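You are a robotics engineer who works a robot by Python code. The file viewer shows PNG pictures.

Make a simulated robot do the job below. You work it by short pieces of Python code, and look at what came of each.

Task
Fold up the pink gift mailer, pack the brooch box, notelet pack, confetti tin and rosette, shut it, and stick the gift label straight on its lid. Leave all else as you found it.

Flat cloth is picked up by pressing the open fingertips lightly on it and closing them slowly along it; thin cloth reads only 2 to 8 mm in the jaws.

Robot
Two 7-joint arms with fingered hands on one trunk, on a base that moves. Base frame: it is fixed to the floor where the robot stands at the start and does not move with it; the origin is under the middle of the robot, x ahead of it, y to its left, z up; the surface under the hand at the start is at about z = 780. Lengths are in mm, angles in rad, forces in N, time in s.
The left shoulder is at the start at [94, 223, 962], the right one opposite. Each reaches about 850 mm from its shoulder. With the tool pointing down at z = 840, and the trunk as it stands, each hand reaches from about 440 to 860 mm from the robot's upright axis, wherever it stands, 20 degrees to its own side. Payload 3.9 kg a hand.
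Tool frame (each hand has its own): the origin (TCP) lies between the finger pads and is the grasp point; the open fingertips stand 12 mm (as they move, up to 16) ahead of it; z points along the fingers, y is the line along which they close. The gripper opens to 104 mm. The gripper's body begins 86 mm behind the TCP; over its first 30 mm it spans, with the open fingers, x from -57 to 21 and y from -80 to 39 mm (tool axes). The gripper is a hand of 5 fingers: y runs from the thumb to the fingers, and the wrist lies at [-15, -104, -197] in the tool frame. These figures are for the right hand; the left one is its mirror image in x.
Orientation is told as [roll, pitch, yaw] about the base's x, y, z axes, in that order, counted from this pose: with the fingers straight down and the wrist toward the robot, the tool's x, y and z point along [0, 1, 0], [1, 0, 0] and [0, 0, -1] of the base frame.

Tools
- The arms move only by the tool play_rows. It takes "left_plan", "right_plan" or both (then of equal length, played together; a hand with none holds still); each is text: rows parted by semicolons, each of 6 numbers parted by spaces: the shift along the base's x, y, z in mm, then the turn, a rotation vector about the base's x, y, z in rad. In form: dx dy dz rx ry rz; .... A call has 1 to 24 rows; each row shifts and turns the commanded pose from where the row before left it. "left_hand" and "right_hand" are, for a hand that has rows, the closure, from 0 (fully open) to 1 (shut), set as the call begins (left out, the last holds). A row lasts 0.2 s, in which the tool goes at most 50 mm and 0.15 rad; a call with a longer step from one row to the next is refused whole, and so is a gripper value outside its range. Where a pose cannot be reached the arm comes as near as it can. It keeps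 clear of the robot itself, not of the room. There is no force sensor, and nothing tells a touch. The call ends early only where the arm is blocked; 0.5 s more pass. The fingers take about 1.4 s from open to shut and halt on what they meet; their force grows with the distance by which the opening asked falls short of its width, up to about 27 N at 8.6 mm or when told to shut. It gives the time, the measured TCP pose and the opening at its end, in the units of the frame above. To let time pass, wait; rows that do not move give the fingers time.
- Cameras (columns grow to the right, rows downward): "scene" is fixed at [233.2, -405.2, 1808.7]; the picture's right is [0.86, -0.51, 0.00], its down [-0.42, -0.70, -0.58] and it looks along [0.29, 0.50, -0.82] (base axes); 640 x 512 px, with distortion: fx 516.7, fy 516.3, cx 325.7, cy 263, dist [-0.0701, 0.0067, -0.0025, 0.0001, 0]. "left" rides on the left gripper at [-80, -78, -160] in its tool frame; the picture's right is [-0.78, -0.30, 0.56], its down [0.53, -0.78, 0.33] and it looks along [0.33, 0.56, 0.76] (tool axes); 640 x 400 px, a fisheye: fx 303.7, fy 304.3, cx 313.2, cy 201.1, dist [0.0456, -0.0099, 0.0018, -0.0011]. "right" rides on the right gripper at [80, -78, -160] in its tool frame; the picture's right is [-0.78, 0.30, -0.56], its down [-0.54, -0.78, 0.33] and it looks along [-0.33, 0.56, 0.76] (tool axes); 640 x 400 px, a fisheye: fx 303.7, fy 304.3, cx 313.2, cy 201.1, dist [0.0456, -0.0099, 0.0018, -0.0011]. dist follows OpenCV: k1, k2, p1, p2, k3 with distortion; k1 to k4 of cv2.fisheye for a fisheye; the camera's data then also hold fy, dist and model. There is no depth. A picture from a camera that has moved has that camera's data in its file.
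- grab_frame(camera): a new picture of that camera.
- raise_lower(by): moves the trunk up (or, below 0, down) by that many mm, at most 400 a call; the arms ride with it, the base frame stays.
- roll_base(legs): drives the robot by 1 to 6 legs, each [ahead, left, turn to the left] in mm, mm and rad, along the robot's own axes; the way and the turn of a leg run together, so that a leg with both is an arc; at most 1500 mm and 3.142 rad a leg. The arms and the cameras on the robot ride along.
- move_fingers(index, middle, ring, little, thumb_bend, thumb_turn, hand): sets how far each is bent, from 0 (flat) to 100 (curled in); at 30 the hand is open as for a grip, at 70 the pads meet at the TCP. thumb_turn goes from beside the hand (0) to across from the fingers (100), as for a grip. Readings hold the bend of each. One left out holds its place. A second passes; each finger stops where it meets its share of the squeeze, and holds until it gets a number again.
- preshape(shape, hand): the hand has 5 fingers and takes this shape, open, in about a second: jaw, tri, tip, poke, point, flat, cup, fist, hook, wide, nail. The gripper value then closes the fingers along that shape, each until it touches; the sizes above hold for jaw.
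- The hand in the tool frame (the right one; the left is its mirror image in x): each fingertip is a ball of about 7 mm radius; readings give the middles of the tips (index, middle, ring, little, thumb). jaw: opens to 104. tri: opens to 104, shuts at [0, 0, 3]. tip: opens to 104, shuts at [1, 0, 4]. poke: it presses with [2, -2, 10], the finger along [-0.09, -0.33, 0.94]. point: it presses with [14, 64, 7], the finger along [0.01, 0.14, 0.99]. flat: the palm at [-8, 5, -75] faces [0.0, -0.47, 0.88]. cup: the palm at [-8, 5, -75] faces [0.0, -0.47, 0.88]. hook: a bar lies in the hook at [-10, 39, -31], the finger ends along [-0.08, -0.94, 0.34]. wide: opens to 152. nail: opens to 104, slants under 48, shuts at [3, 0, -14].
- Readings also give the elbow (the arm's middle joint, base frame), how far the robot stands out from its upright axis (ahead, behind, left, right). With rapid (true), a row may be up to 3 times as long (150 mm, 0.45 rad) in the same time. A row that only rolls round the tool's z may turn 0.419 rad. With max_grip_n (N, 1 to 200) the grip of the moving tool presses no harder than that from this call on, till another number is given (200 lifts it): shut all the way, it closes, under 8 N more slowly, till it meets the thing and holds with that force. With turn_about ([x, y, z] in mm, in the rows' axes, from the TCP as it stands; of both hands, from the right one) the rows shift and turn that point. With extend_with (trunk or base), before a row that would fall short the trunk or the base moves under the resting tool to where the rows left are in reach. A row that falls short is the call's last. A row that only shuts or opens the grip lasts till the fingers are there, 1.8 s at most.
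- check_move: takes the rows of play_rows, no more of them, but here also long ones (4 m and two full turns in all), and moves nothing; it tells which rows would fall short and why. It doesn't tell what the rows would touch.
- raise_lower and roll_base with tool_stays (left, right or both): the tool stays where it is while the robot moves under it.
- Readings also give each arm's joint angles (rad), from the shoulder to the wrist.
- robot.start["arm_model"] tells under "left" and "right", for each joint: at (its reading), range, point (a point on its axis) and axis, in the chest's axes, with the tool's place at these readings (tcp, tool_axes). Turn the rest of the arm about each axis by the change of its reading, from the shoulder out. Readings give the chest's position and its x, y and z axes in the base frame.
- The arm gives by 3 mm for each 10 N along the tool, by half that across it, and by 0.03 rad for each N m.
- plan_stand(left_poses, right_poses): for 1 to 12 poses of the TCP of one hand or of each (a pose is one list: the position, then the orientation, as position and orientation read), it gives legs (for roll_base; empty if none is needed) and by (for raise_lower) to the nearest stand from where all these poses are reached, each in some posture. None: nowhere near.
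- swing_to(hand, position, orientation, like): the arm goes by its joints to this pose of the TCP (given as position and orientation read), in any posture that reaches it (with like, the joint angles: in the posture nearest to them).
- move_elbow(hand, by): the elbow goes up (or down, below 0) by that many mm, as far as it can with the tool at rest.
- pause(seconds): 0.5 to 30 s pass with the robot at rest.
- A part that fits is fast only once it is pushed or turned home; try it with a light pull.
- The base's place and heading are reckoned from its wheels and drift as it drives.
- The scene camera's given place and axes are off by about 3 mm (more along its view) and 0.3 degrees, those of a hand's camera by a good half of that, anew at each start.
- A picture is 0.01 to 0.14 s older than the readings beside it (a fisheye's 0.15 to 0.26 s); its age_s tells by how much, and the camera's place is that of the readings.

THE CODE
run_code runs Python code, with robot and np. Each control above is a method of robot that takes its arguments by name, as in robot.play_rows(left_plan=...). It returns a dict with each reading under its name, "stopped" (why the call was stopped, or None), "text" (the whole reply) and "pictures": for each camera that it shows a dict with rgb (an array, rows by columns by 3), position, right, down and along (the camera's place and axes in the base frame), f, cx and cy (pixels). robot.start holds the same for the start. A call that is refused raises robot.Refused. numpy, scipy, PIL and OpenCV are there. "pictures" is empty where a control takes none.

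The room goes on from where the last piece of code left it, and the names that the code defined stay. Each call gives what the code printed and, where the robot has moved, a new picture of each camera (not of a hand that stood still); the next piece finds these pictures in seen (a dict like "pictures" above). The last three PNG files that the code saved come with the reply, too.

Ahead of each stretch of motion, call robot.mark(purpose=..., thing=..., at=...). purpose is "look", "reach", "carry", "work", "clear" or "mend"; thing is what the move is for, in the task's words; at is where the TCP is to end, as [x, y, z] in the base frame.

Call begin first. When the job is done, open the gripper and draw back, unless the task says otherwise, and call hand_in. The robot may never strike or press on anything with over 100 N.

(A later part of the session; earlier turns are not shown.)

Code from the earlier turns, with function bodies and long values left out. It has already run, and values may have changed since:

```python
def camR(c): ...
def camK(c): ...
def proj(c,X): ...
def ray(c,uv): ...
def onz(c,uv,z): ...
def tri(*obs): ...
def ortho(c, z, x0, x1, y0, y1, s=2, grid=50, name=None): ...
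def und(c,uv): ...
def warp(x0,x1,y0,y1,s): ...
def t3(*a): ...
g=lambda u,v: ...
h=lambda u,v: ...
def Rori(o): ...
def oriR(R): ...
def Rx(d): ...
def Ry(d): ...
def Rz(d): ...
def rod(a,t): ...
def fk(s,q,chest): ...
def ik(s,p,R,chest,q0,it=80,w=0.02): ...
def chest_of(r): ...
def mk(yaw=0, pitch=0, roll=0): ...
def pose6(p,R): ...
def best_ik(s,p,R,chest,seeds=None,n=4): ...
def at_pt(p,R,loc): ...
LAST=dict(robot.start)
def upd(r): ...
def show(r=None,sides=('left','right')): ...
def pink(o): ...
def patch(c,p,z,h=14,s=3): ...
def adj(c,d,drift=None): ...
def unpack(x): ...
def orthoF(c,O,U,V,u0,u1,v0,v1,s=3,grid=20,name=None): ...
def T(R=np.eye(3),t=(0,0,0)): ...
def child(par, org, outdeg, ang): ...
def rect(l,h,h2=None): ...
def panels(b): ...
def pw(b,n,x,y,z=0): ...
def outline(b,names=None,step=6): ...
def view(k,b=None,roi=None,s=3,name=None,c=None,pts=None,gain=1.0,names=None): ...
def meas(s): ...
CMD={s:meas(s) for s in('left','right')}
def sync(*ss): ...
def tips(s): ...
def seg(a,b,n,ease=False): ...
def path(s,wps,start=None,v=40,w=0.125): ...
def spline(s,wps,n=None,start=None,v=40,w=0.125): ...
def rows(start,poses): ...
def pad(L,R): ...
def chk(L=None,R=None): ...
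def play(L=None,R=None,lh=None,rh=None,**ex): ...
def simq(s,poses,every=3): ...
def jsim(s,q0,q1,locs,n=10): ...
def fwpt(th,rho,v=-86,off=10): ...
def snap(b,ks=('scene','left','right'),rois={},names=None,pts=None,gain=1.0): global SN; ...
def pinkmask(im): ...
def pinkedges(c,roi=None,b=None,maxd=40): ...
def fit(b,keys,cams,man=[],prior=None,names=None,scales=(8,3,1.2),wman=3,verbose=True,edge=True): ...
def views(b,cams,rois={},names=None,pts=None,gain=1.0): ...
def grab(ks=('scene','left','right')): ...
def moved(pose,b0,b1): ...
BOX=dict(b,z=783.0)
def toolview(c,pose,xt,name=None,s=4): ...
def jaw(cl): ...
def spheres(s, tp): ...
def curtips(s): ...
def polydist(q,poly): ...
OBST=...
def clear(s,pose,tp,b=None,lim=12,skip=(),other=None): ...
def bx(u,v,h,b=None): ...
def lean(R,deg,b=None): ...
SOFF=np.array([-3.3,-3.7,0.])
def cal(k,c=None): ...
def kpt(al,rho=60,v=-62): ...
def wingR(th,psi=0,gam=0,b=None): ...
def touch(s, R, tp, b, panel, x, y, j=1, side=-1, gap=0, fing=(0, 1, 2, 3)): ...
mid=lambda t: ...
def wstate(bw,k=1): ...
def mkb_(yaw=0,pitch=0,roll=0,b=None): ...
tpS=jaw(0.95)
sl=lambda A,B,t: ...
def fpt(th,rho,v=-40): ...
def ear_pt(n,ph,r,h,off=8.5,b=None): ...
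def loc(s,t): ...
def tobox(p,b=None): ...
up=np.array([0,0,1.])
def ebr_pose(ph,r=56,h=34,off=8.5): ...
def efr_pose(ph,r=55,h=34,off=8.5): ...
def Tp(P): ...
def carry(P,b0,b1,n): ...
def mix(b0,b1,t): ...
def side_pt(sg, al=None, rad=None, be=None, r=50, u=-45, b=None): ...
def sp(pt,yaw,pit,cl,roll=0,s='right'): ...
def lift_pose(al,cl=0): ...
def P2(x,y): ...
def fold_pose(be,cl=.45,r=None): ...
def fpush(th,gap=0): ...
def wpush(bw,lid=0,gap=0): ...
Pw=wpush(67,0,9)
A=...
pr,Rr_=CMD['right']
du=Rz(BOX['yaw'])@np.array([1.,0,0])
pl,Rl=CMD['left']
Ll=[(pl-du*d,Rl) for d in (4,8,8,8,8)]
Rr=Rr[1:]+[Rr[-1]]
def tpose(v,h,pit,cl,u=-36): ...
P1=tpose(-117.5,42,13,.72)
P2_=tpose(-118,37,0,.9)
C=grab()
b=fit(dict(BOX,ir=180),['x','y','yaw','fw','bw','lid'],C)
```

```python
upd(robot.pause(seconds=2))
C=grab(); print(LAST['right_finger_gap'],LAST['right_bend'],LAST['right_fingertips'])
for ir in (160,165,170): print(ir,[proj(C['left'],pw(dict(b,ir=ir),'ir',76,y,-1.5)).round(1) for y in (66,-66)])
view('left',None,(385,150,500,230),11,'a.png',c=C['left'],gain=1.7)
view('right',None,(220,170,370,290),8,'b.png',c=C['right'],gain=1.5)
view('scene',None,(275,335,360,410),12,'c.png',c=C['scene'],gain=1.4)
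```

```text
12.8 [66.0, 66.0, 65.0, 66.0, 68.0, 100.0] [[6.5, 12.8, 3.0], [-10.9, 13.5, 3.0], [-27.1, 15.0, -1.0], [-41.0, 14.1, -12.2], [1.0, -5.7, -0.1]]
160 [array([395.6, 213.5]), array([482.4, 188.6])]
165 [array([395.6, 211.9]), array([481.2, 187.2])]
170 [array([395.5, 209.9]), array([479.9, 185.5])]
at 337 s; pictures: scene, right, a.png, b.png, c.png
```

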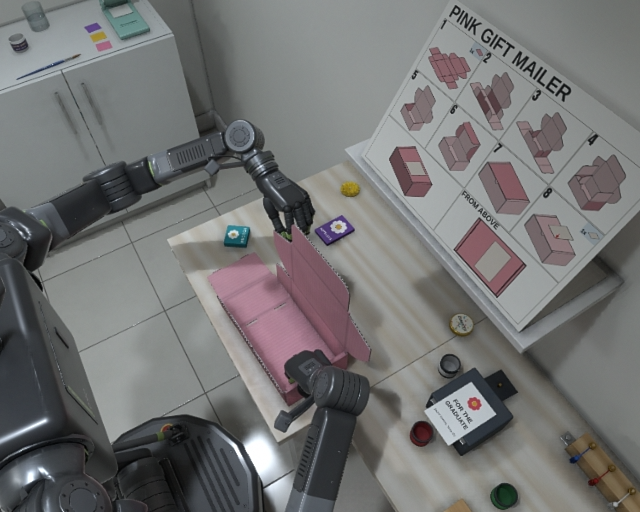

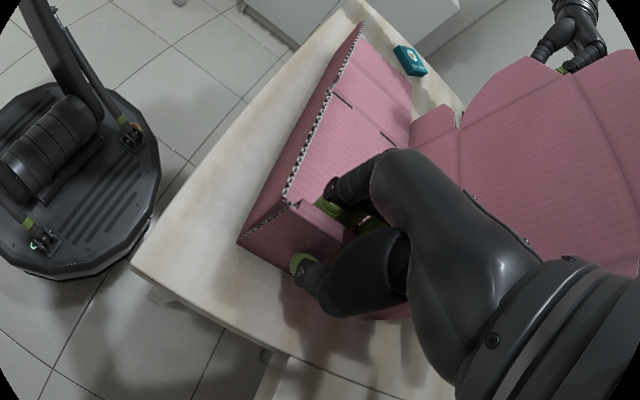

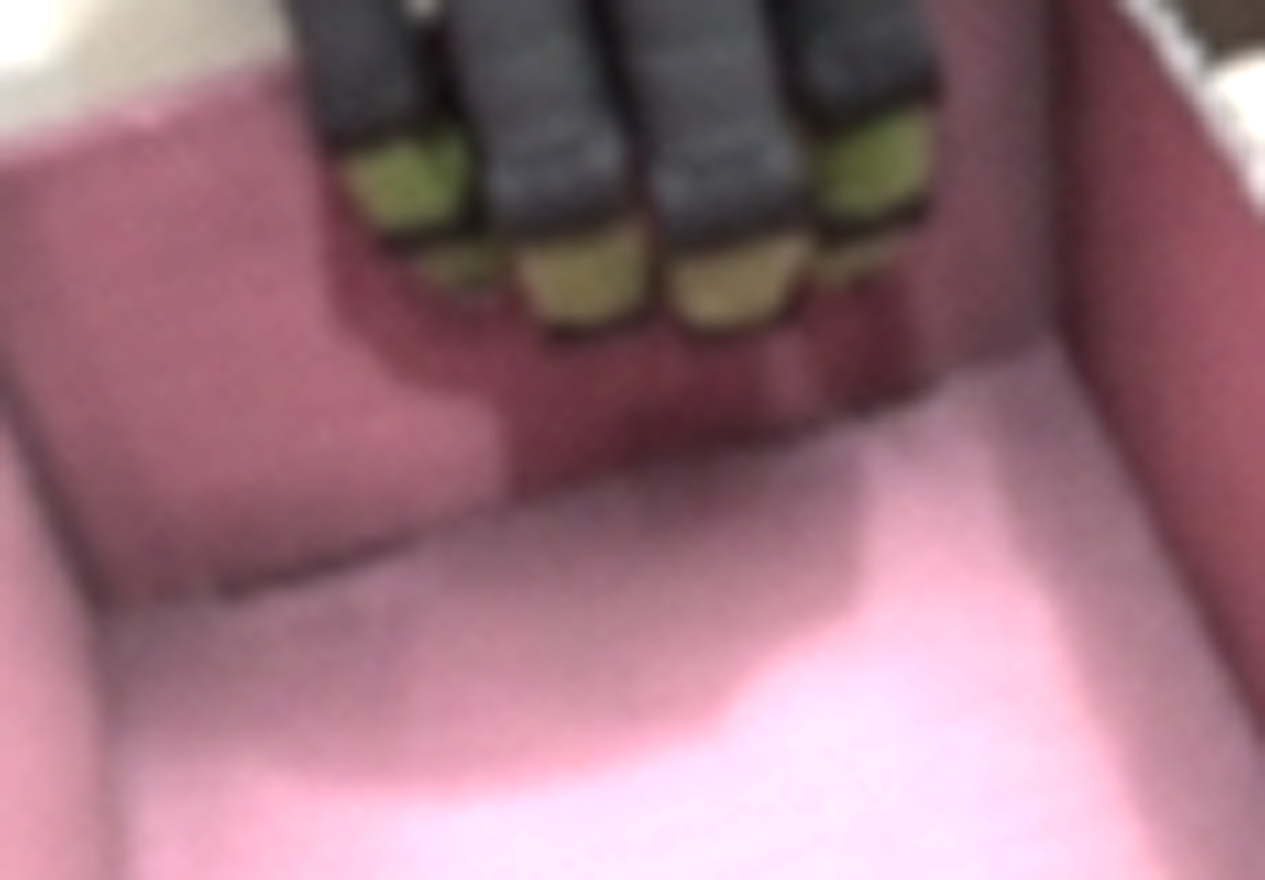

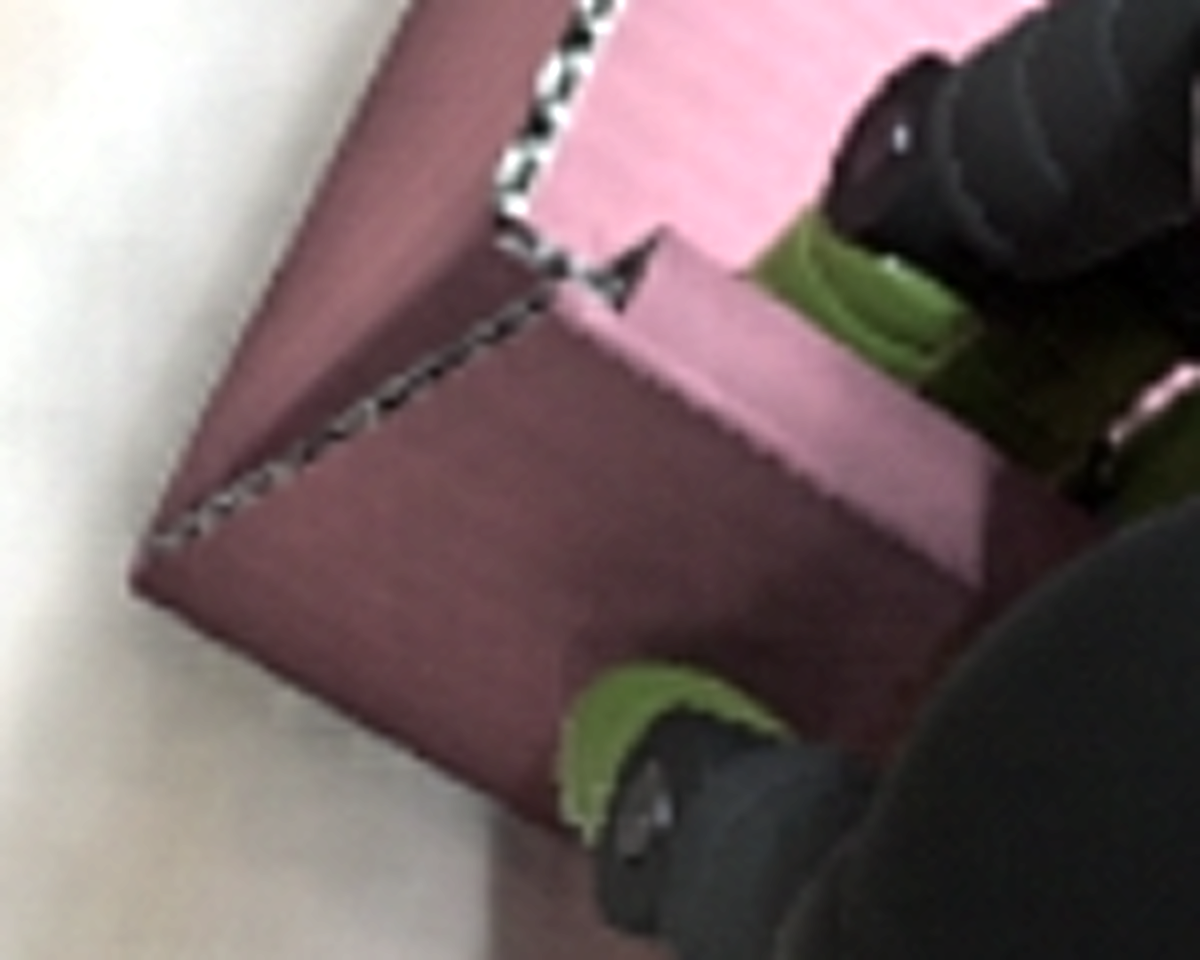

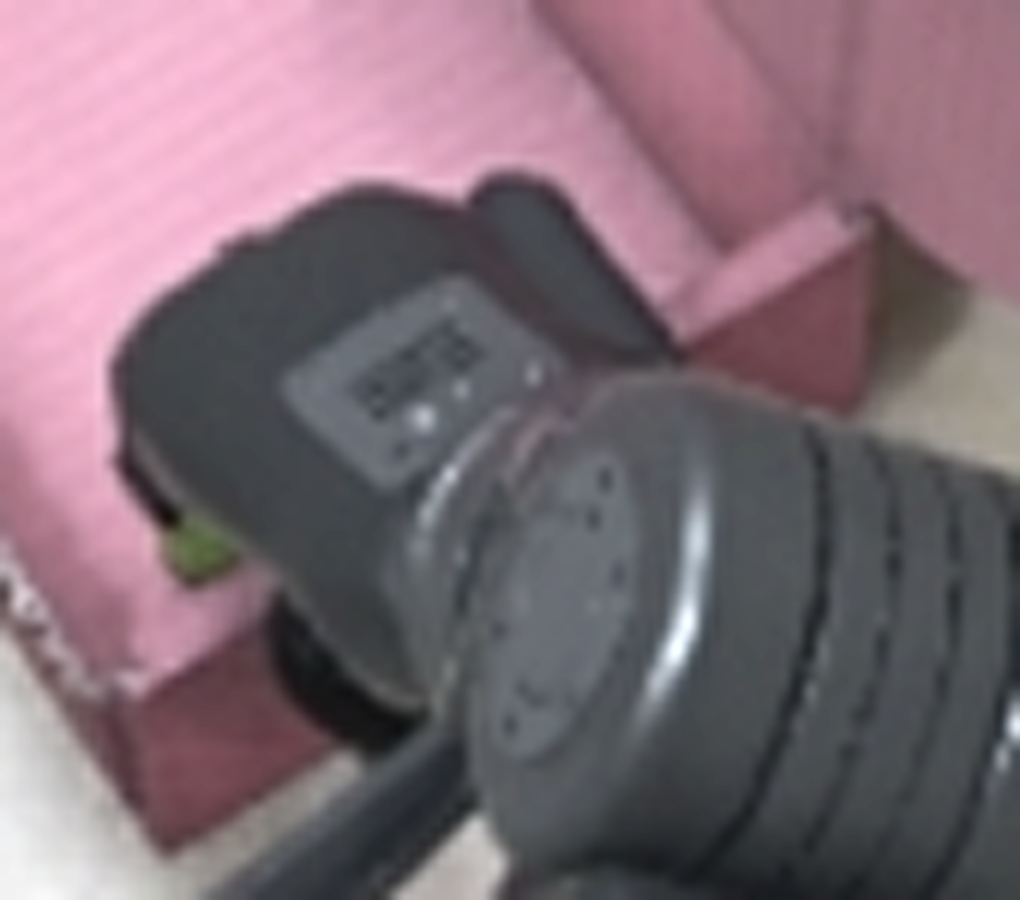

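```python
b=fit(dict(b,ir=180,efr=90,ebr=90),['x','y','yaw','fw','bw','lid'],C)
view('left',b,(385,120,500,230),9,'a.png',c=C['left'],gain=1.7,names=['ir','irs','base'])
view('right',b,(220,170,370,290),8,'b.png',c=C['right'],gain=1.5,names=['ir','irs','sr','fw'])
NB=dict(b,x=390,y=58,yaw=25)
def sp(pt,yaw,pit,cl,roll=0,s='right'):
    R=mk(yaw,pit,roll); return at_pt(pt,R,loc(s,jaw(cl)[0])),R
for yw in (-35,-50,-60):
    P=sp(bx(-53,244,-33,NB),yw,55,0,s='left')
    q,e,ea,pts=ik('left',P[0],P[1],chest_of(LAST),np.array([0,0.5,0.2,1.3,2.2,-1.3,-1.9]))
    print(yw,P[0].round(0),q.round(2),round(e,1),round(ea,1),pts[3].round(0),pts[5].round(0),clear('left',P,jaw(0),NB))
Pr=carry(CMD['right'],b,NB,'base'); print(Pr[0]); simq('right',seg(CMD['right'],Pr,4),2)
```

```text
{'x': 411.2, 'y': 52.0, 'yaw': 3.9, 'fw': 86.6, 'bw': 88.8, 'lid': -0.3} n {'scene': 271, 'left': 519, 'right': 574} med 0.56
-35 [213. 282. 703.] [-0.64  0.11  0.38  1.68  2.25 -1.11 -2.15] 0.0 0.0 [-194.  312.  890.] [ 40. 422. 731.] il:m 0,i 4,r 9
-50 [220. 288. 703.] [-0.53  0.3   0.32  1.57  2.24 -1.27 -2.07] 0.0 0.0 [-155.  371.  881.] [ 89. 468. 731.] il:m -1,i 4,r 5
-60 [226. 291. 703.] [-0.42  0.41  0.25  1.47  2.23 -1.39 -2.04] 0.1 0.0 [-122.  402.  877.] [128. 490. 731.] il:m -2,r 3,i 5,l 9; table:lT 6,l 8,rT 10
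[405.146 -55.038 822.4  ]
1 [ 0.78  0.53 -0.73  1.66  1.43 -1.55 -1.04] 0.0 0.0 elb [ 202. -333.  944.] wr [ 435. -154. 1020.]
3 [ 0.85  0.48 -0.77  1.53  1.48 -1.64 -1.22] 0.0 0.0 elb [ 222. -316.  954.] wr [ 463. -144. 1020.]
at 337 s; pictures: a.png, b.png
```

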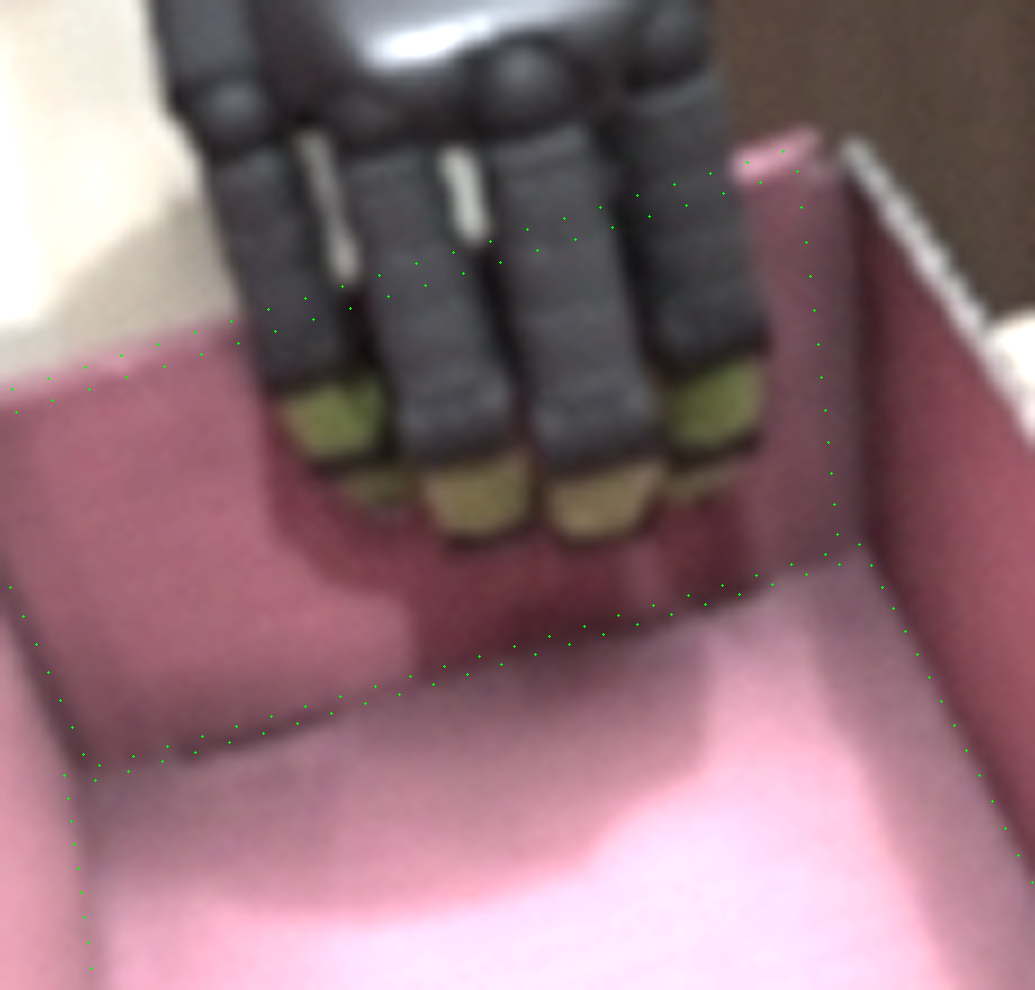

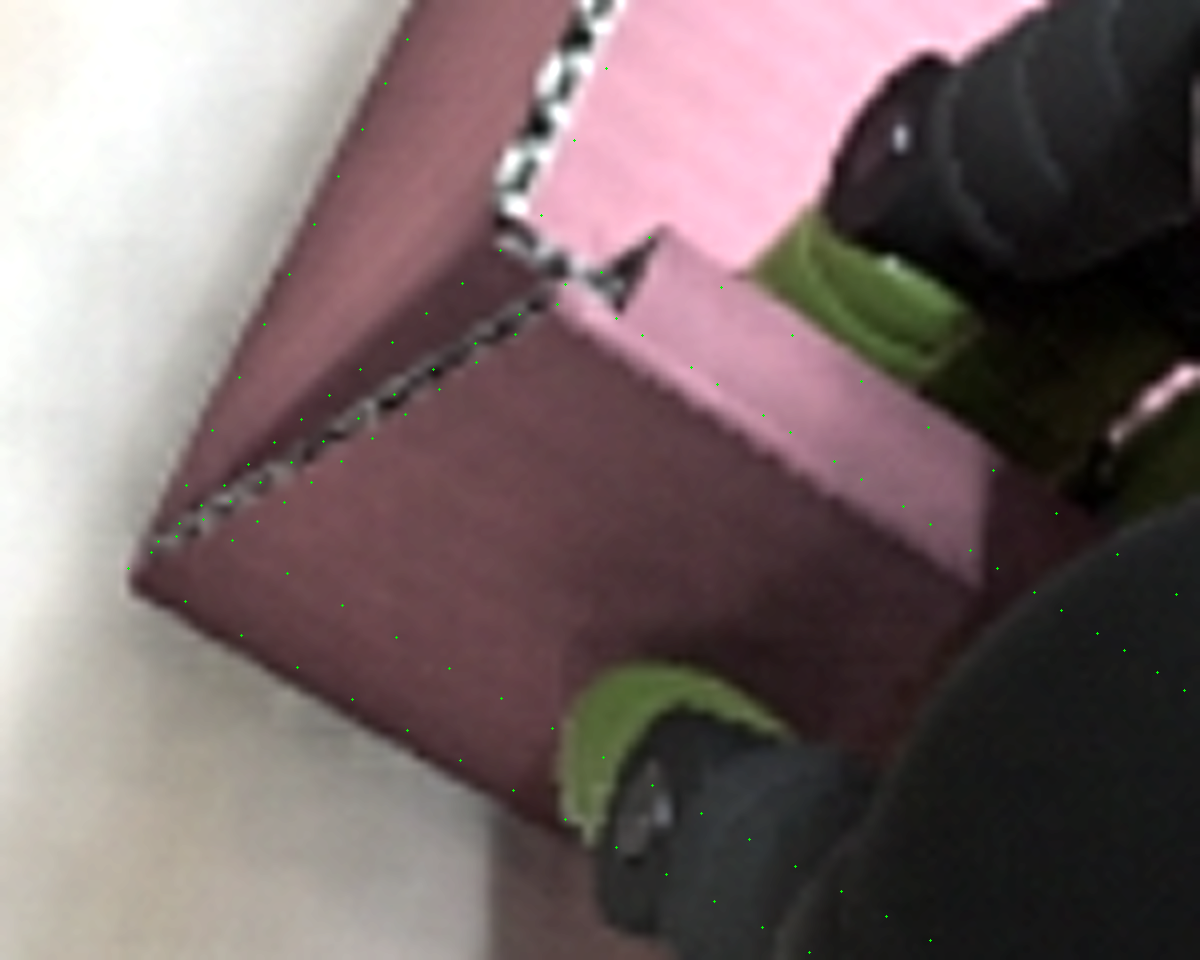

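```python
BOX.update({k:float(b[k]) for k in b})
pr,Rr_=CMD['right']
robot.mark(purpose='work',thing='right inner panel, tabs pressed home',at=[float(v) for v in pr-up*7])
r=play(R=[(pr-up*4,Rr_),(pr-up*7,Rr_),(pr-up*7,Rr_)])
C=grab()
view('left',None,(385,120,500,230),9,'a.png',c=C['left'],gain=1.7)
view('right',None,(220,170,370,290),8,'b.png',c=C['right'],gain=1.5)
print(LAST['right_fingertips'])
```

```text
left at [492.5 191.5 961.4] err [-0.6 -0.8  3.7] [ 0.3 -0.1 -0. ] gap 4.9 q [1.002, 0.688, -0.686, 1.375, 1.927, -1.318, -0.787]
right at [383.6 -59.3 820.1] err [-1.1 -0.3  4.7] [ 0.1 -0.1 -0.3] gap 12.7 q [0.693, 0.583, -0.698, 1.785, 1.353, -1.459, -0.841]
[[6.1, 13.2, 2.6], [-11.1, 13.6, 1.2], [-27.1, 15.0, -1.0], [-42.2, 13.0, -12.3], [1.0, -5.7, -0.1]]
at 338 s; pictures: scene, a.png, b.png
```

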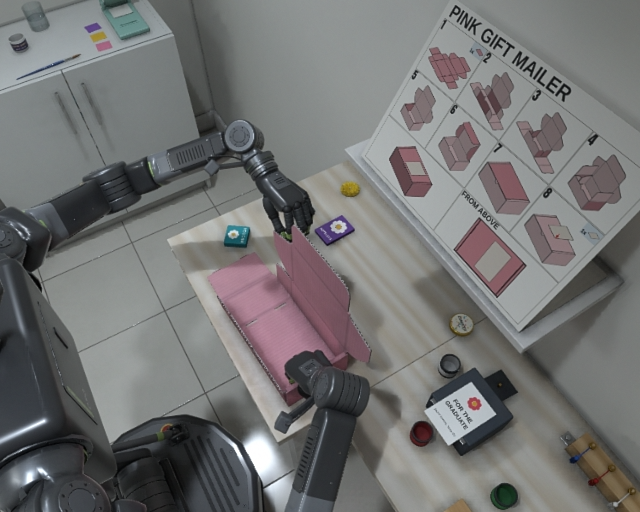

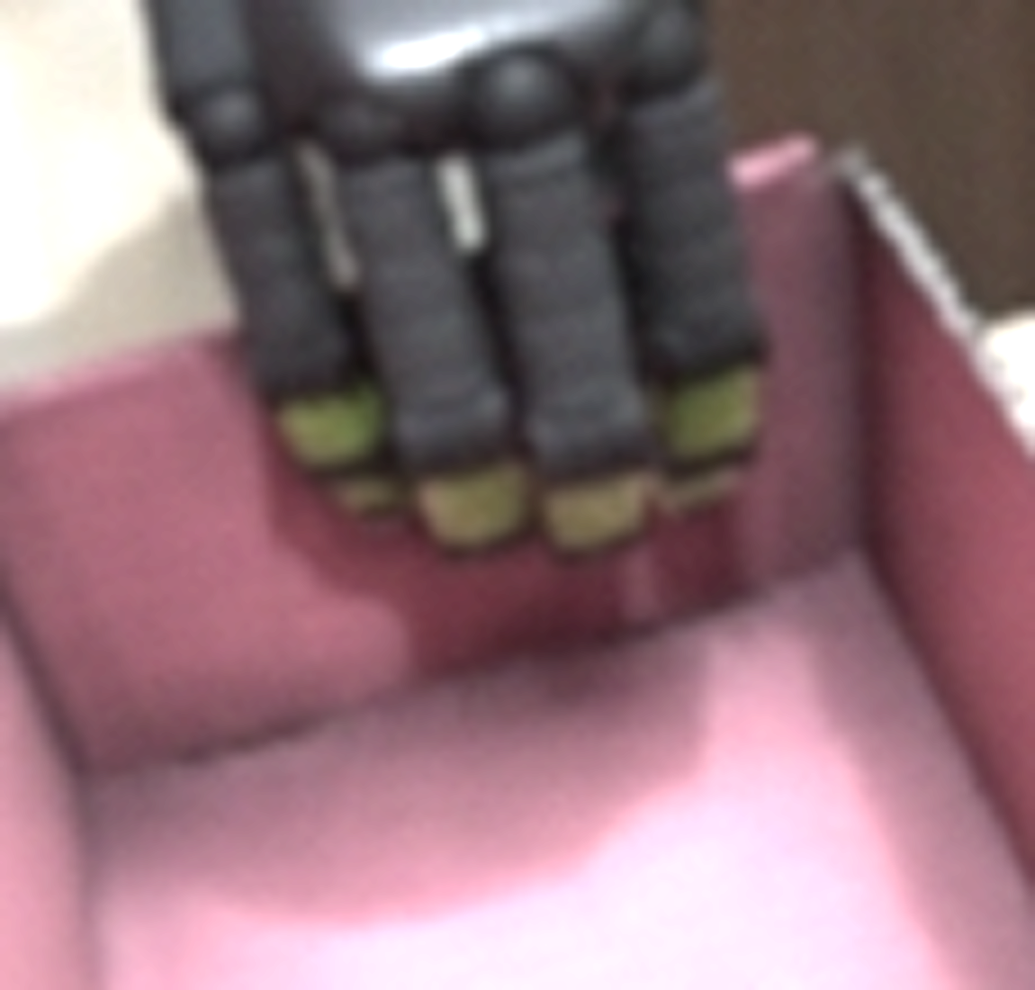

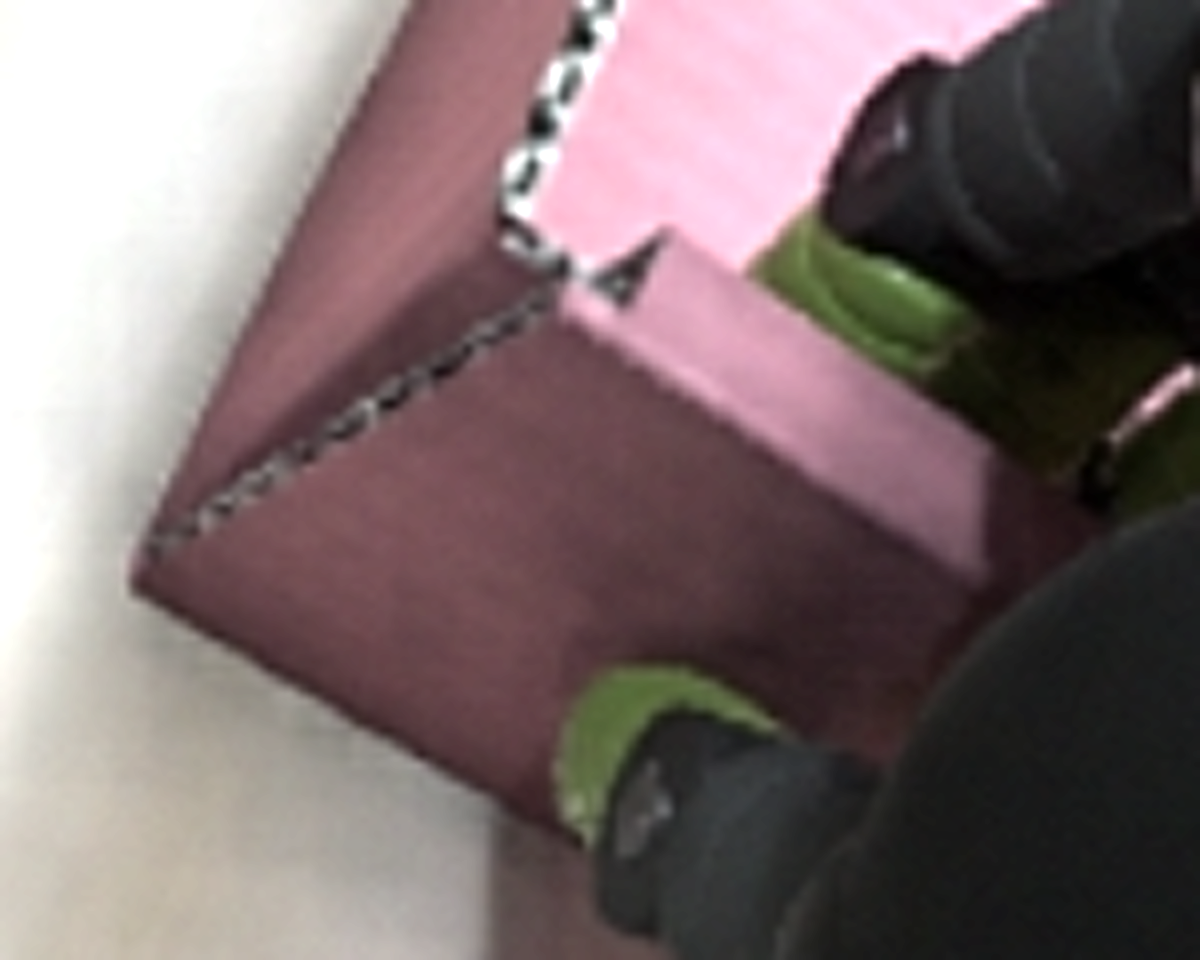

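```python
NB=dict(BOX,x=390,y=58,yaw=25,fw=86,bw=88,lid=0,wl=2,efl=0,ebl=0,efr=90,ebr=90,sr=90,ir=180)
def contact_pose(s,R,tp,b,n,ref,x,y,gap=0,side=-1,info=False):
    S,nm=spheres(s,tp); M,poly=panels(b)[n]; nrm=M[:3,2]*side
    p=(M@[x,y,0,1])[:3]-R@loc(s,tp[ref])+nrm*70
    for i in range(40):
        W=S[:,:3]@R.T+p; L=(W-M[:3,3])@M[:3,:3]; d=polydist(L,poly)-S[:,3]; j=d.argmin()
        if abs(d[j]-gap)<0.1: break
        p=p-nrm*min(d[j]-gap,10)
    if info: print('   contact',nm[j],L[j].round(0),end=' ')
    return p,R
def ebl_pose(ph,b,info=False,gap=0):
    R=mk(b['yaw']+np.interp(ph,[0,50,100,145],[-72,-60,-42,-38]),np.interp(ph,[0,60,145],[36,34,30]),np.interp(ph,[0,90],[-10,-8]))
    return contact_pose('left',R,tpS,dict(b,ebl=ph),'ebl',0,np.interp(ph,[0,60,100,145],[46,52,58,62]),-40,info=info,gap=gap)
def efl_pose(ph,b,info=False,gap=0):
    R=mk(b['yaw']+np.interp(ph,[0,90,145],[-50,-50,-45]),np.interp(ph,[0,90,145],[42,36,22]),np.interp(ph,[0,90,145],[5,-6,-12]))
    return contact_pose('left',R,tpS,dict(b,efl=ph),'efl',0,np.interp(ph,[0,40,90,145],[32,42,55,54]),40,info=info,gap=gap)
RH2=mk(100); PH=(bx(-8,-42,6,NB),RH2)
print('hold',clear('right',PH,tpS,NB,skip=('base',)))
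for ph in (0,20,45,70,90,110,130,145):
    P=ebl_pose(ph,NB,True); print(ph,P[0].round(0),clear('left',P,tpS,dict(NB,ebl=ph),other=(PH,tpS),skip=('ebl',)))
for ph in (0,20,45,70,90,110,130,145):
    P=efl_pose(ph,NB,True); print(ph,P[0].round(0),clear('left',P,tpS,dict(NB,efl=ph,ebl=84),other=(PH,tpS),skip=('efl',)))
simq('left',[ebl_pose(p,NB) for p in (0,45,90,145,90)]+[efl_pose(p,NB) for p in (0,45,90,145)],1)
```

```text
hold irs:t 11; ir:t 10; table:mT -2,iT -2,tT -2,rT 2
   contact t [ 73. -32. -11.] 0 [403. 242. 819.] 
   contact iT [ 48. -40. -10.] 20 [381. 235. 819.] 
   contact iT [ 50. -40. -10.] 45 [363. 221. 820.] 
   contact i [ 51. -59. -10.] 70 [351. 198. 821.] 
   contact i [ 54. -59. -10.] 90 [349. 178. 822.] 
   contact i [ 57. -59. -10.] 110 [354. 158. 822.] 
   contact m [ 41. -58. -10.] 130 [366. 142. 822.] 
   contact m [ 43. -58. -10.] 145 [375. 133. 822.] 
   contact lT [ 69.  56. -10.] 0 [222. 143. 817.] 
   contact r [ 66.  63. -10.] 20 [241. 165. 818.] 
   contact m [ 61.  59. -10.] 45 [271. 177. 821.] 
   contact i [ 52.  59. -11.] 70 [299. 174. 822.] 
   contact i [ 58.  59. -10.] 90 [317. 163. 823.] ebl:m 4,mT 9
   contact iT [ 55.  40. -10.] 110 [325. 145. 824.] ebl:r -5,rT -3,m 2,mT 6
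   contact iT [ 54.  40. -10.] 130 [326. 126. 824.] ebl:lT -6,l -6,r 4,rT 6
   contact t [ 18.  48. -12.] 145 [323. 113. 824.] fw:t 4; ebl:l -1,lT 2
0 [ 0.05  0.96 -0.38  1.88  1.99 -0.43 -1.01] 0.0 0.0 elb [ 16. 532. 959.] wr [289. 411. 913.]
1 [ 0.49  1.27 -1.19  2.15  2.16  0.27 -1.  ] 0.0 0.0 elb [  52.  575. 1053.] wr [222. 362. 920.]
2 [ 0.71  1.11 -1.55  2.33  2.52  0.88 -1.36] 0.0 0.0 elb [  98.  552. 1023.] wr [178. 275. 929.]
3 [ 0.76  0.86 -1.52  2.28  2.71  1.16 -1.5 ] 0.0 0.0 elb [147. 502. 979.] wr [198. 206. 937.]
4 [ 0.71  1.11 -1.55  2.33  2.52  0.88 -1.36] 0.0 0.0 elb [  98.  552. 1023.] wr [178. 275. 929.]
5 [ 0.36  1.   -1.75  2.41  1.87  1.2  -1.54] 0.0 0.0 elb [ 53. 532. 967.] wr [ 35. 239. 894.]
6 [ 0.51  1.16 -1.67  2.41  2.06  1.01 -1.35] 0.0 0.0 elb [  62.  559. 1017.] wr [ 92. 278. 908.]
7 [ 0.64  1.11 -1.59  2.36  2.33  0.9  -1.35] 0.0 0.0 elb [  88.  552. 1016.] wr [146. 271. 919.]
8 [ 1.3   0.82 -2.11  2.39  2.84  1.18 -1.18] 0.0 0.0 elb [ 218.  495. 1067.] wr [178. 213. 962.]
at 338 s; pictures: none, as the robot has not moved
```

```python
BOX.update(fw=86,bw=88,lid=0,wl=2,efl=0,ebl=0,efr=90,ebr=90,sr=90,ir=180)
def ebl_pose(ph,b,info=False,gap=0):
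    R=mk(b['yaw']+np.interp(ph,[0,50,100,145],[-72,-58,-40,-36]),np.interp(ph,[0,60,145],[32,26,20]),np.interp(ph,[0,90],[-10,-12]))
    return contact_pose('left',R,tpS,dict(b,ebl=ph),'ebl',0,np.interp(ph,[0,60,100,145],[44,52,58,63]),-40,info=info,gap=gap)
def efl_pose(ph,b,info=False,gap=0):
    R=mk(b['yaw']+np.interp(ph,[0,90,145],[-45,-35,-45]),np.interp(ph,[0,90,145],[30,18,8]),np.interp(ph,[0,90,145],[5,-10,-14]))
    return contact_pose('left',R,tpS,dict(b,efl=ph),'efl',0,np.interp(ph,[0,40,90,145],[32,44,53,54]),40,info=info,gap=gap)
RH2=mk(BOX['yaw']+90); PH=(bx(5,-55,6),RH2)
for cl,v in ((.95,-40),(.45,-93),(.3,-95)):
    print('hold',cl,clear('right',(bx(5,v,12),RH2),jaw(cl),BOX,skip=('base',)))
PH=(bx(5,-40,12),RH2)
for ph in (0,20,45,70,90,110,130,145):
    P=ebl_pose(ph,BOX,True); print(ph,P[0].round(0),clear('left',P,tpS,dict(BOX,ebl=ph),other=(PH,tpS),skip=('ebl',)))
for ph in (0,20,45,70,90,110,130,145):
    P=efl_pose(ph,BOX,True); print(ph,P[0].round(0),clear('left',P,tpS,dict(BOX,efl=ph,ebl=84),other=(PH,tpS),skip=('efl',)))
simq('left',[ebl_pose(p,BOX) for p in (0,45,90,145,90)]+[efl_pose(p,BOX) for p in (0,45,90,145)],1)
```

```text
hold 0.95 wr:wrist 6; ir:t 11; table:mT 4,iT 4,tT 4,rT 8
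hold 0.45 sr:t 4,tT 11; irs:t 4; table:mT 4,iT 4,tT 4,rT 8
hold 0.3 sr:t 6; irs:t 7; table:mT 4,iT 4,tT 4,rT 8
   contact t [ 72. -34. -11.] 0 [490. 218. 819.] 
   contact iT [ 47. -40. -10.] 20 [467. 219. 820.] wl:i 10
   contact iT [ 50. -40. -10.] 45 [445. 213. 821.] wl:m 11
   contact i [ 49. -59. -11.] 70 [425. 197. 822.] 
   contact i [ 51. -59. -10.] 90 [415. 180. 823.] 
   contact i [ 53. -66. -11.] 110 [412. 160. 823.] 
   contact m [ 36. -74. -12.] 130 [415. 141. 823.] 
   contact m [ 40. -74. -12.] 145 [418. 130. 824.] 
   contact l [ 69.  64. -10.] 0 [284. 191. 819.] 
   contact r [ 67.  62. -10.] 20 [308. 207. 821.] 
   contact m [ 65.  66. -11.] 45 [339. 209. 823.] 
   contact i [ 56.  66. -11.] 70 [363. 197. 825.] 
   contact i [ 63.  65. -11.] 90 [376. 178. 826.] ebl:m 6,i 10
   contact i [ 63.  57. -10.] 110 [379. 157. 826.] ebl:r -4,m 0,rT 2,mT 8
   contact iT [ 54.  40. -10.] 130 [375. 139. 826.] ebl:l -7,lT -6,r 5,rT 6
   contact iT [ 54.  40. -10.] 145 [368. 127. 826.] fw:t 11; ebl:l 3,lT 4
0 [ 0.63  0.69 -0.57  1.3   1.99 -1.05 -1.18] 0.0 0.0 elb [153. 467. 943.] wr [450. 409. 927.]
1 [ 0.45  0.88 -0.61  1.7   1.81 -0.7  -0.8 ] 0.0 0.0 elb [ 97. 512. 958.] wr [372. 387. 943.]
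2 [ 0.46  0.98 -0.82  2.01  0.95 -0.45  0.23] 0.0 0.0 elb [ 87. 531. 979.] wr [308. 325. 955.]
3 [ 0.43  0.75 -0.75  2.07  0.57 -0.76  0.53] 0.0 0.0 elb [102. 481. 926.] wr [302. 256. 967.]
4 [ 0.48  0.99 -0.84  2.01  0.94 -0.44  0.25] 0.0 0.0 elb [ 89. 533. 983.] wr [308. 325. 955.]
5 [-0.32  1.05 -0.44  2.41 -0.02 -0.36  0.6 ] 0.0 0.0 elb [-48. 548. 989.] wr [144. 319. 938.]
6 [ 0.07  1.13 -0.62  2.3   0.32 -0.48  0.65] 0.0 0.0 elb [  16.  558. 1002.] wr [210. 329. 960.]
7 [ 0.36  0.98 -0.77  2.21  0.54 -0.7   0.65] 0.0 0.0 elb [ 70. 532. 973.] wr [260. 296. 976.]
8 [ 0.69  0.87 -0.99  2.11  0.92 -0.86  0.44] 0.0 0.0 elb [138. 507. 979.] wr [308. 257. 998.]
at 338 s; pictures: none, as the robot has not moved
```

```python
pr,Rr_=CMD['right']
robot.mark(purpose='carry',thing='pink gift mailer, to the table edge for its left side panel',at=[float(v) for v in pr+[-92,0,6]])
r=play(R=[(pr+up*6,Rr_)])
before={s:meas(s) for s in ('left','right')}; rb=np.array(LAST['robot x, y, heading'])
r=upd(robot.roll_base(legs=[[-92,0,0]])); print(r['text'][:700])
for s in ('left','right'): print(s,meas(s)[0]-before[s][0])
C=grab()
b=fit(dict(BOX,x=BOX['x']-92),['x','y','yaw','fw','bw'],{k:C[k] for k in ('left','right')})
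bs=fit(dict(b),['x','y','yaw'],{'scene':C['scene']})
views(b,C,{'scene':(150,190,420,460)})
```

```text
left at [493.9 192.3 960.1] err [0.8 0.  2.4] [0.3 0.  0. ] gap 4.9 q [1.002, 0.688, -0.684, 1.377, 1.929, -1.318, -0.785]
right at [384.  -59.5 822.1] err [-0.7 -0.5  0.7] [-0.5  0.1 -0.1] gap 11.8 q [0.696, 0.583, -0.698, 1.791, 1.353, -1.466, -0.834]
clock: 340.0
left_position: [403.5, 191.5, 959.6]
left_orientation: [-0.262, -0.401, -1.231]
left_finger_gap: 4.9
left_shape: jaw
left_bend: [67.0, 69.0, 68.0, 68.0, 68.0, 100.0]
left_fingertips: [[-6.0, 9.3, 3.5], [11.7, 8.6, 3.1], [26.8, 11.2, -0.1], [43.2, 11.9, -11.5], [0.4, -11.2, 3.0]]
left_joint angles: [1.002, 0.688, -0.684, 1.377, 1.927, -1.318, -0.785]
left_elbow: [130.5, 464.2, 1013.9]
right_position: [294.1, -59.6, 821.7]
right_orientation: [0.001, 0.002, 1.633]
right_finger_gap: 11.3
right_shape: jaw
right_bend: [66.0, 66.0, 66.0, 67.0, 68.0, 100.0]
right_fingertips: [[4.8, 13.6, 3.4], [-11.7, 13.8, 2.8], [-26.4, 14.2, -0.3], [-42.5, 12.8, -12.5], [0.0, -5.2, 1.3]]
right_joint a
left [-90.4  -0.8  -0.5]
right [-89.9  -0.1  -0.4]
{'x': 325.7, 'y': 50.8, 'yaw': 2.0, 'fw': 86.0, 'bw': 91.0} n {'left': 511, 'right': 545} med 0.62
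{'x': 323.5, 'y': 49.6, 'yaw': 2.4} n {'scene': 249} med 0.34
at 340 s; pictures: scene, right, left, a.png, b.png, c.png
```

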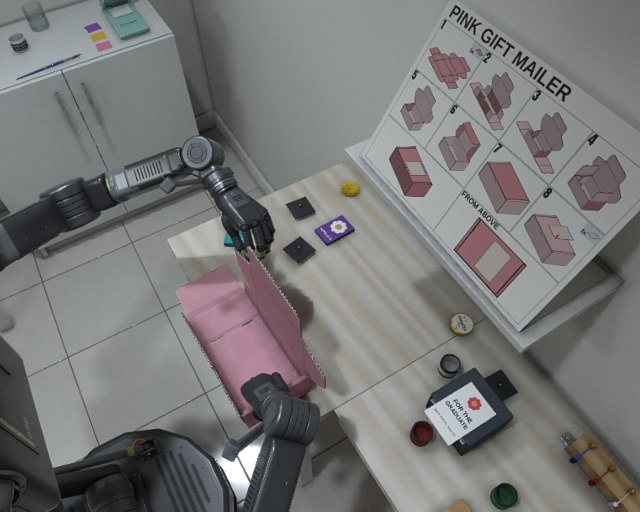

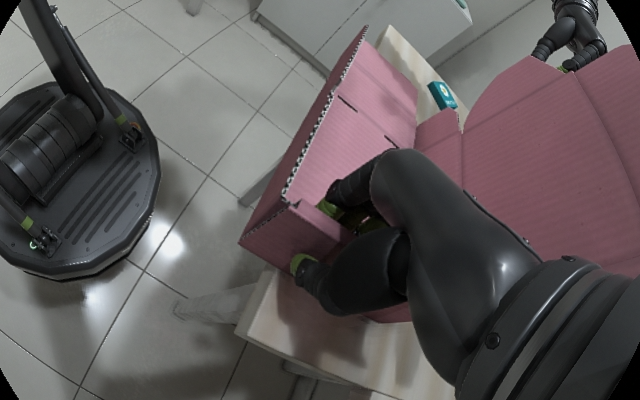

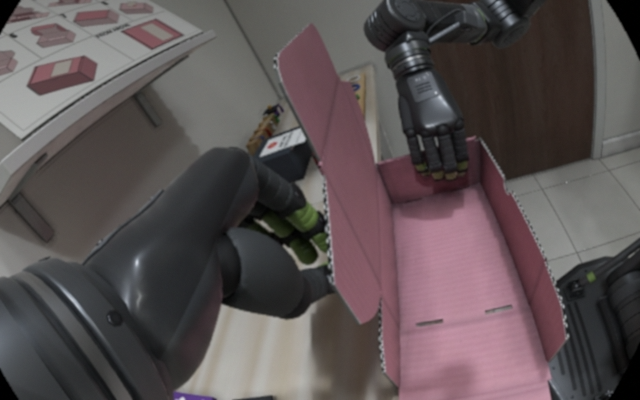

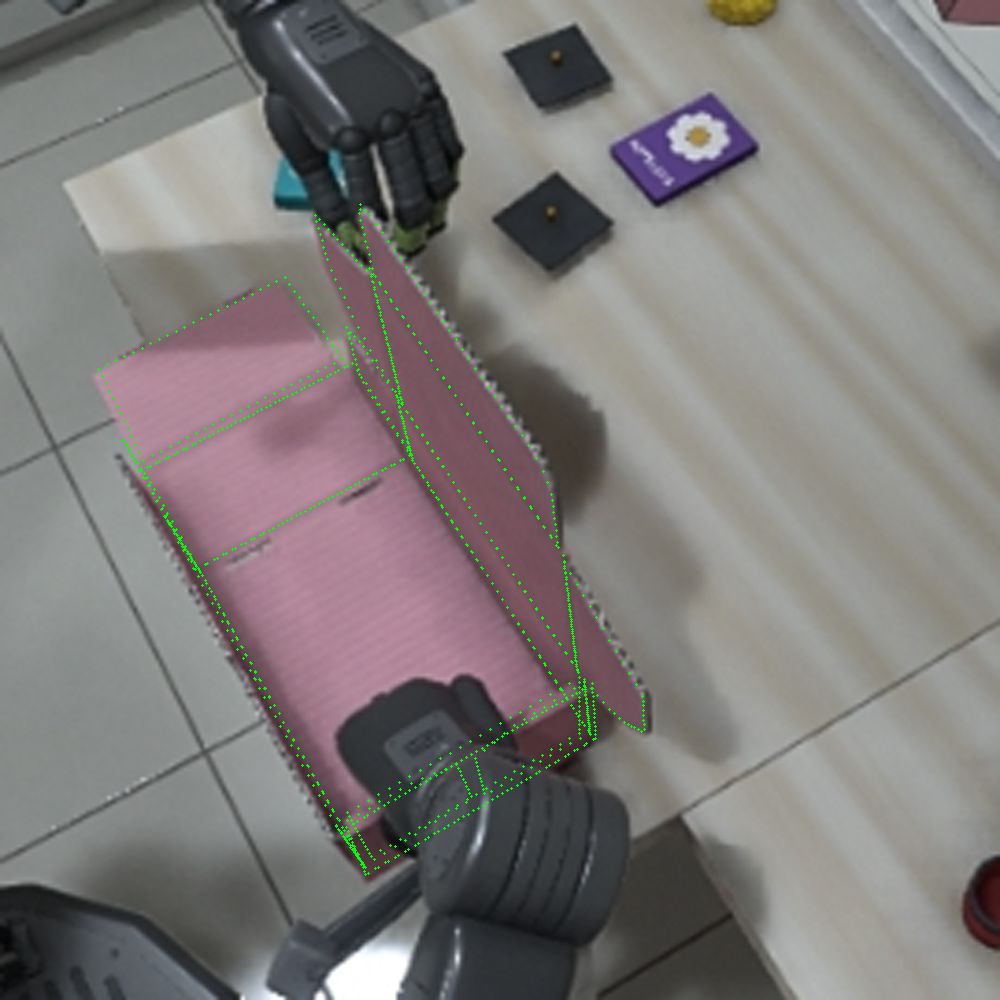

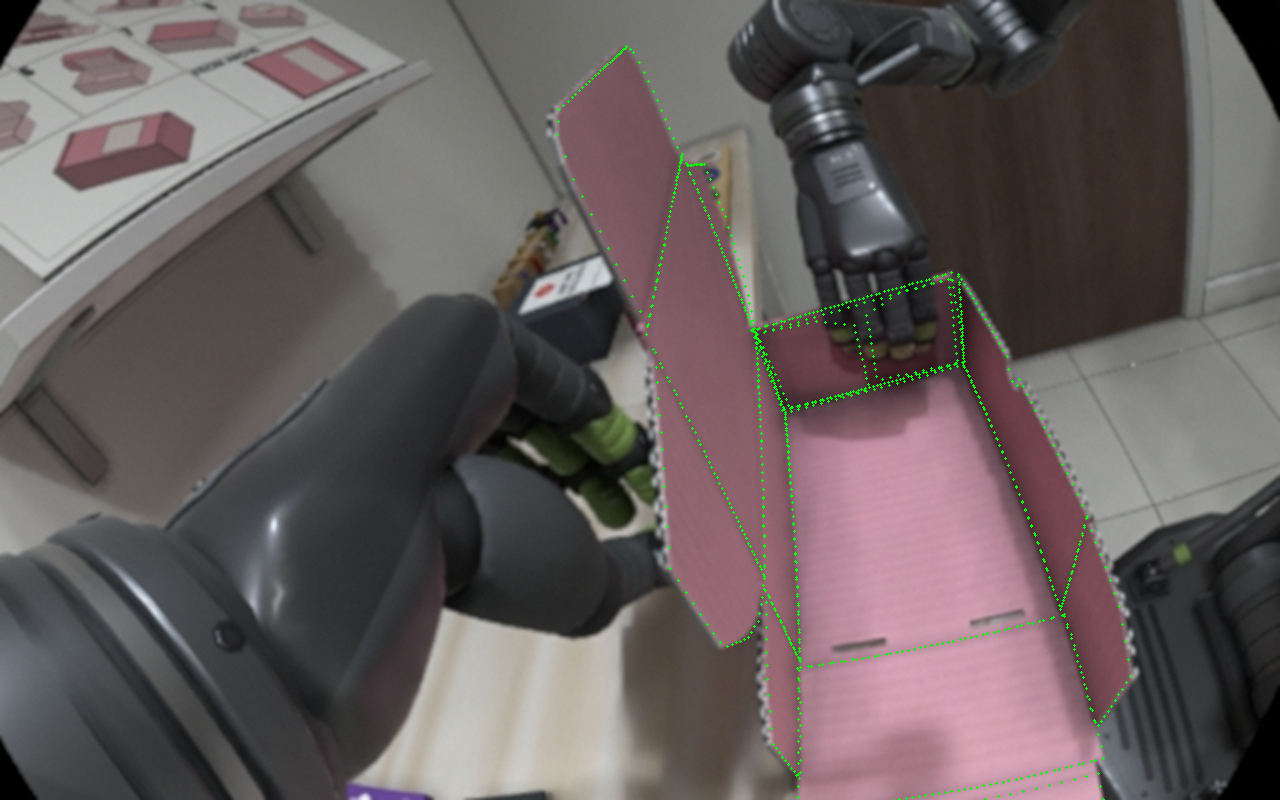

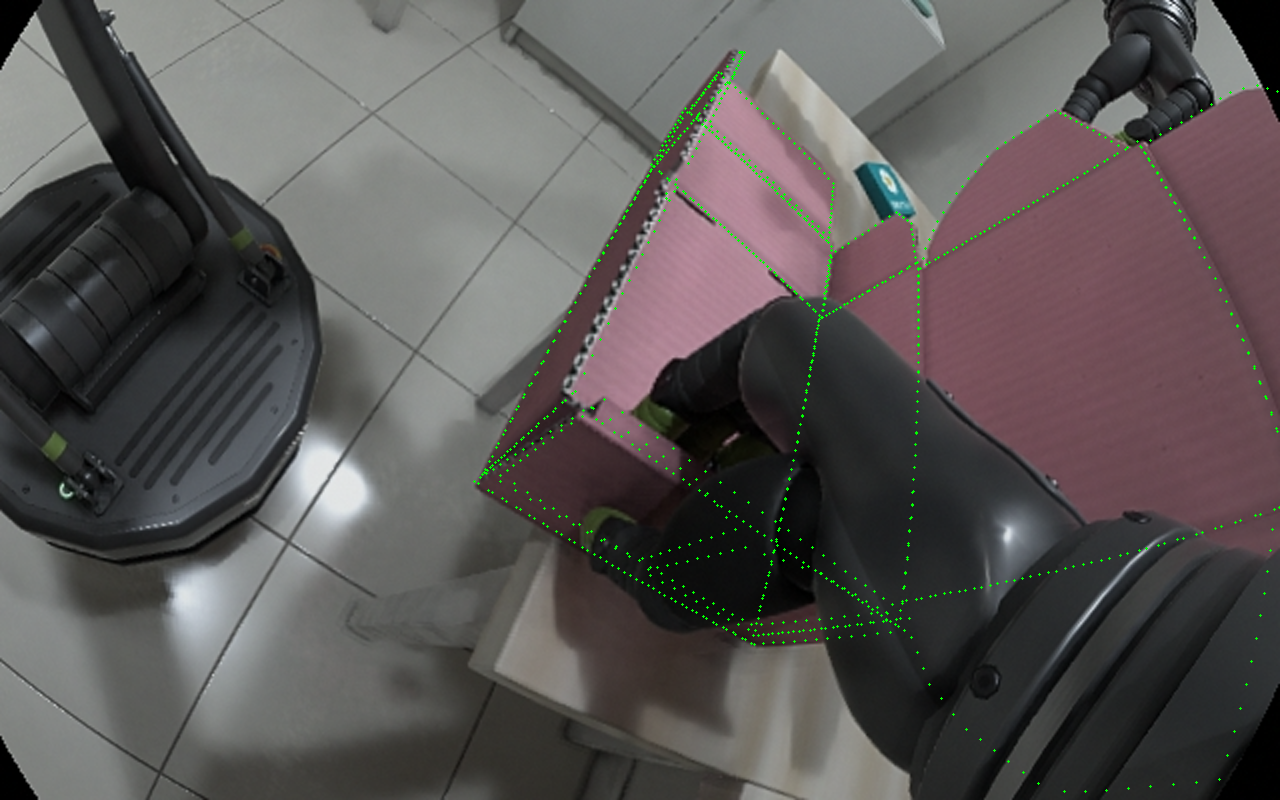

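```python
SOFF=SOFF+np.array([1.2,0.6,0]); sync()
for k in OBST: OBST[k]=(OBST[k][0]+[1.2,.6,0],OBST[k][1]+[1.2,.6,0])
BOX.update(x=325.3,y=50.6,yaw=2.2,bw=90,fw=86)
pr,Rr_=CMD['right']
Rr=seg(CMD['right'],(pr,Rz(6)@Rr_),3)
c=np.r_[BOX['x'],BOX['y'],0]; c=Rz(5)@(c-[pr[0],pr[1],0])+[pr[0],pr[1],0]
NB=dict(BOX,x=c[0],y=c[1],yaw=7.2,bw=87)
def ebl_pose(ph,b,info=False,gap=0):
    R=mk(b['yaw']+np.interp(ph,[0,50,100,145],[-76,-62,-44,-40]),np.interp(ph,[0,60,100,145],[30,20,15,14]),np.interp(ph,[0,90],[-10,-14]))
    return contact_pose('left',R,tpS,dict(b,ebl=ph),'ebl',0,np.interp(ph,[0,60,100,145],[43,52,57,62]),-38,info=info,gap=gap)
Pe=ebl_pose(0,NB,gap=22)
Ll=spline('left',[(CMD['left'][0]+[4,14,-45],CMD['left'][1]),Pe])
for P in Ll: print(P[0].round(0),clear('left',P,tpS,NB))
for ph in (0,20,45,70,90,110,130,145):
    P=ebl_pose(ph,NB,True); print(ph,P[0].round(0),clear('left',P,tpS,dict(NB,ebl=ph),skip=('ebl',)))
simq('left',Ll+[ebl_pose(p,NB) for p in range(0,146,15)],3)
robot.mark(purpose='reach',thing='back left corner ear of the mailer',at=[float(v) for v in Pe[0]])
r=play(L=Ll,R=Rr)
C=grab()
b=fit(dict(NB),['x','y','yaw','fw','bw'],C)
views(b,C,{'scene':(150,190,420,460)})
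```

```text
[407. 203. 925.] 
[407. 212. 889.] 
[407. 219. 853.] 
[407. 224. 816.] 
   contact t [ 71. -33. -12.] 0 [385. 222. 817.] wl:i 10
   contact iT [ 46. -38. -10.] 20 [364. 223. 819.] wl:i 5,palm 11
   contact i [ 44. -56. -11.] 45 [341. 216. 821.] wl:m 5
   contact i [ 46. -64. -11.] 70 [324. 201. 822.] wl:r 9,m 11
   contact i [ 48. -64. -11.] 90 [314. 184. 823.] wl:r 11
   contact i [ 49. -71. -12.] 110 [311. 165. 823.] 
   contact m [ 33. -79. -11.] 130 [312. 148. 824.] wl:l 11
   contact m [ 38. -79. -11.] 145 [315. 135. 824.] wl:l 9
2 [ 0.76  0.69 -0.63  1.28  1.95 -1.17 -1.07] 0.0 0.0 elb [ 90. 467. 966.] wr [387. 406. 974.]
5 [ 0.54  0.8  -0.59  1.51  1.92 -0.95 -1.02] 0.0 0.0 elb [ 34. 494. 952.] wr [324. 405. 940.]
8 [ 0.49  0.96 -0.71  1.84  1.58 -0.67 -0.45] 0.0 0.0 elb [  7. 528. 979.] wr [263. 367. 964.]
11 [ 0.47  0.91 -0.75  2.06  0.92 -0.73  0.33] 0.0 0.0 elb [  7. 517. 965.] wr [221. 304. 979.]
13 [ 0.47  0.81 -0.76  2.08  0.76 -0.82  0.45] 0.0 0.0 elb [ 17. 495. 943.] wr [219. 272. 981.]
left at [405.8 224.7 818.5] err [-0.9  0.4  2.3] [ 0.3 -0.1 -0.1] gap 4.9 q [0.661, 0.686, -0.586, 1.278, 1.969, -1.089, -1.169]
right at [294.  -59.5 821.9] err [-0.1  0.1  0.2] [-0.1  0.3 -0.1] gap 10.7 q [0.728, 0.565, -0.716, 1.742, 1.398, -1.51, -0.932]
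{'x': 321.0, 'y': 51.3, 'yaw': 3.1, 'fw': 87.4, 'bw': 89.2} n {'scene': 256, 'left': 574, 'right': 541} med 0.67
at 342 s; pictures: scene, right, left, a.png, b.png, c.png
```

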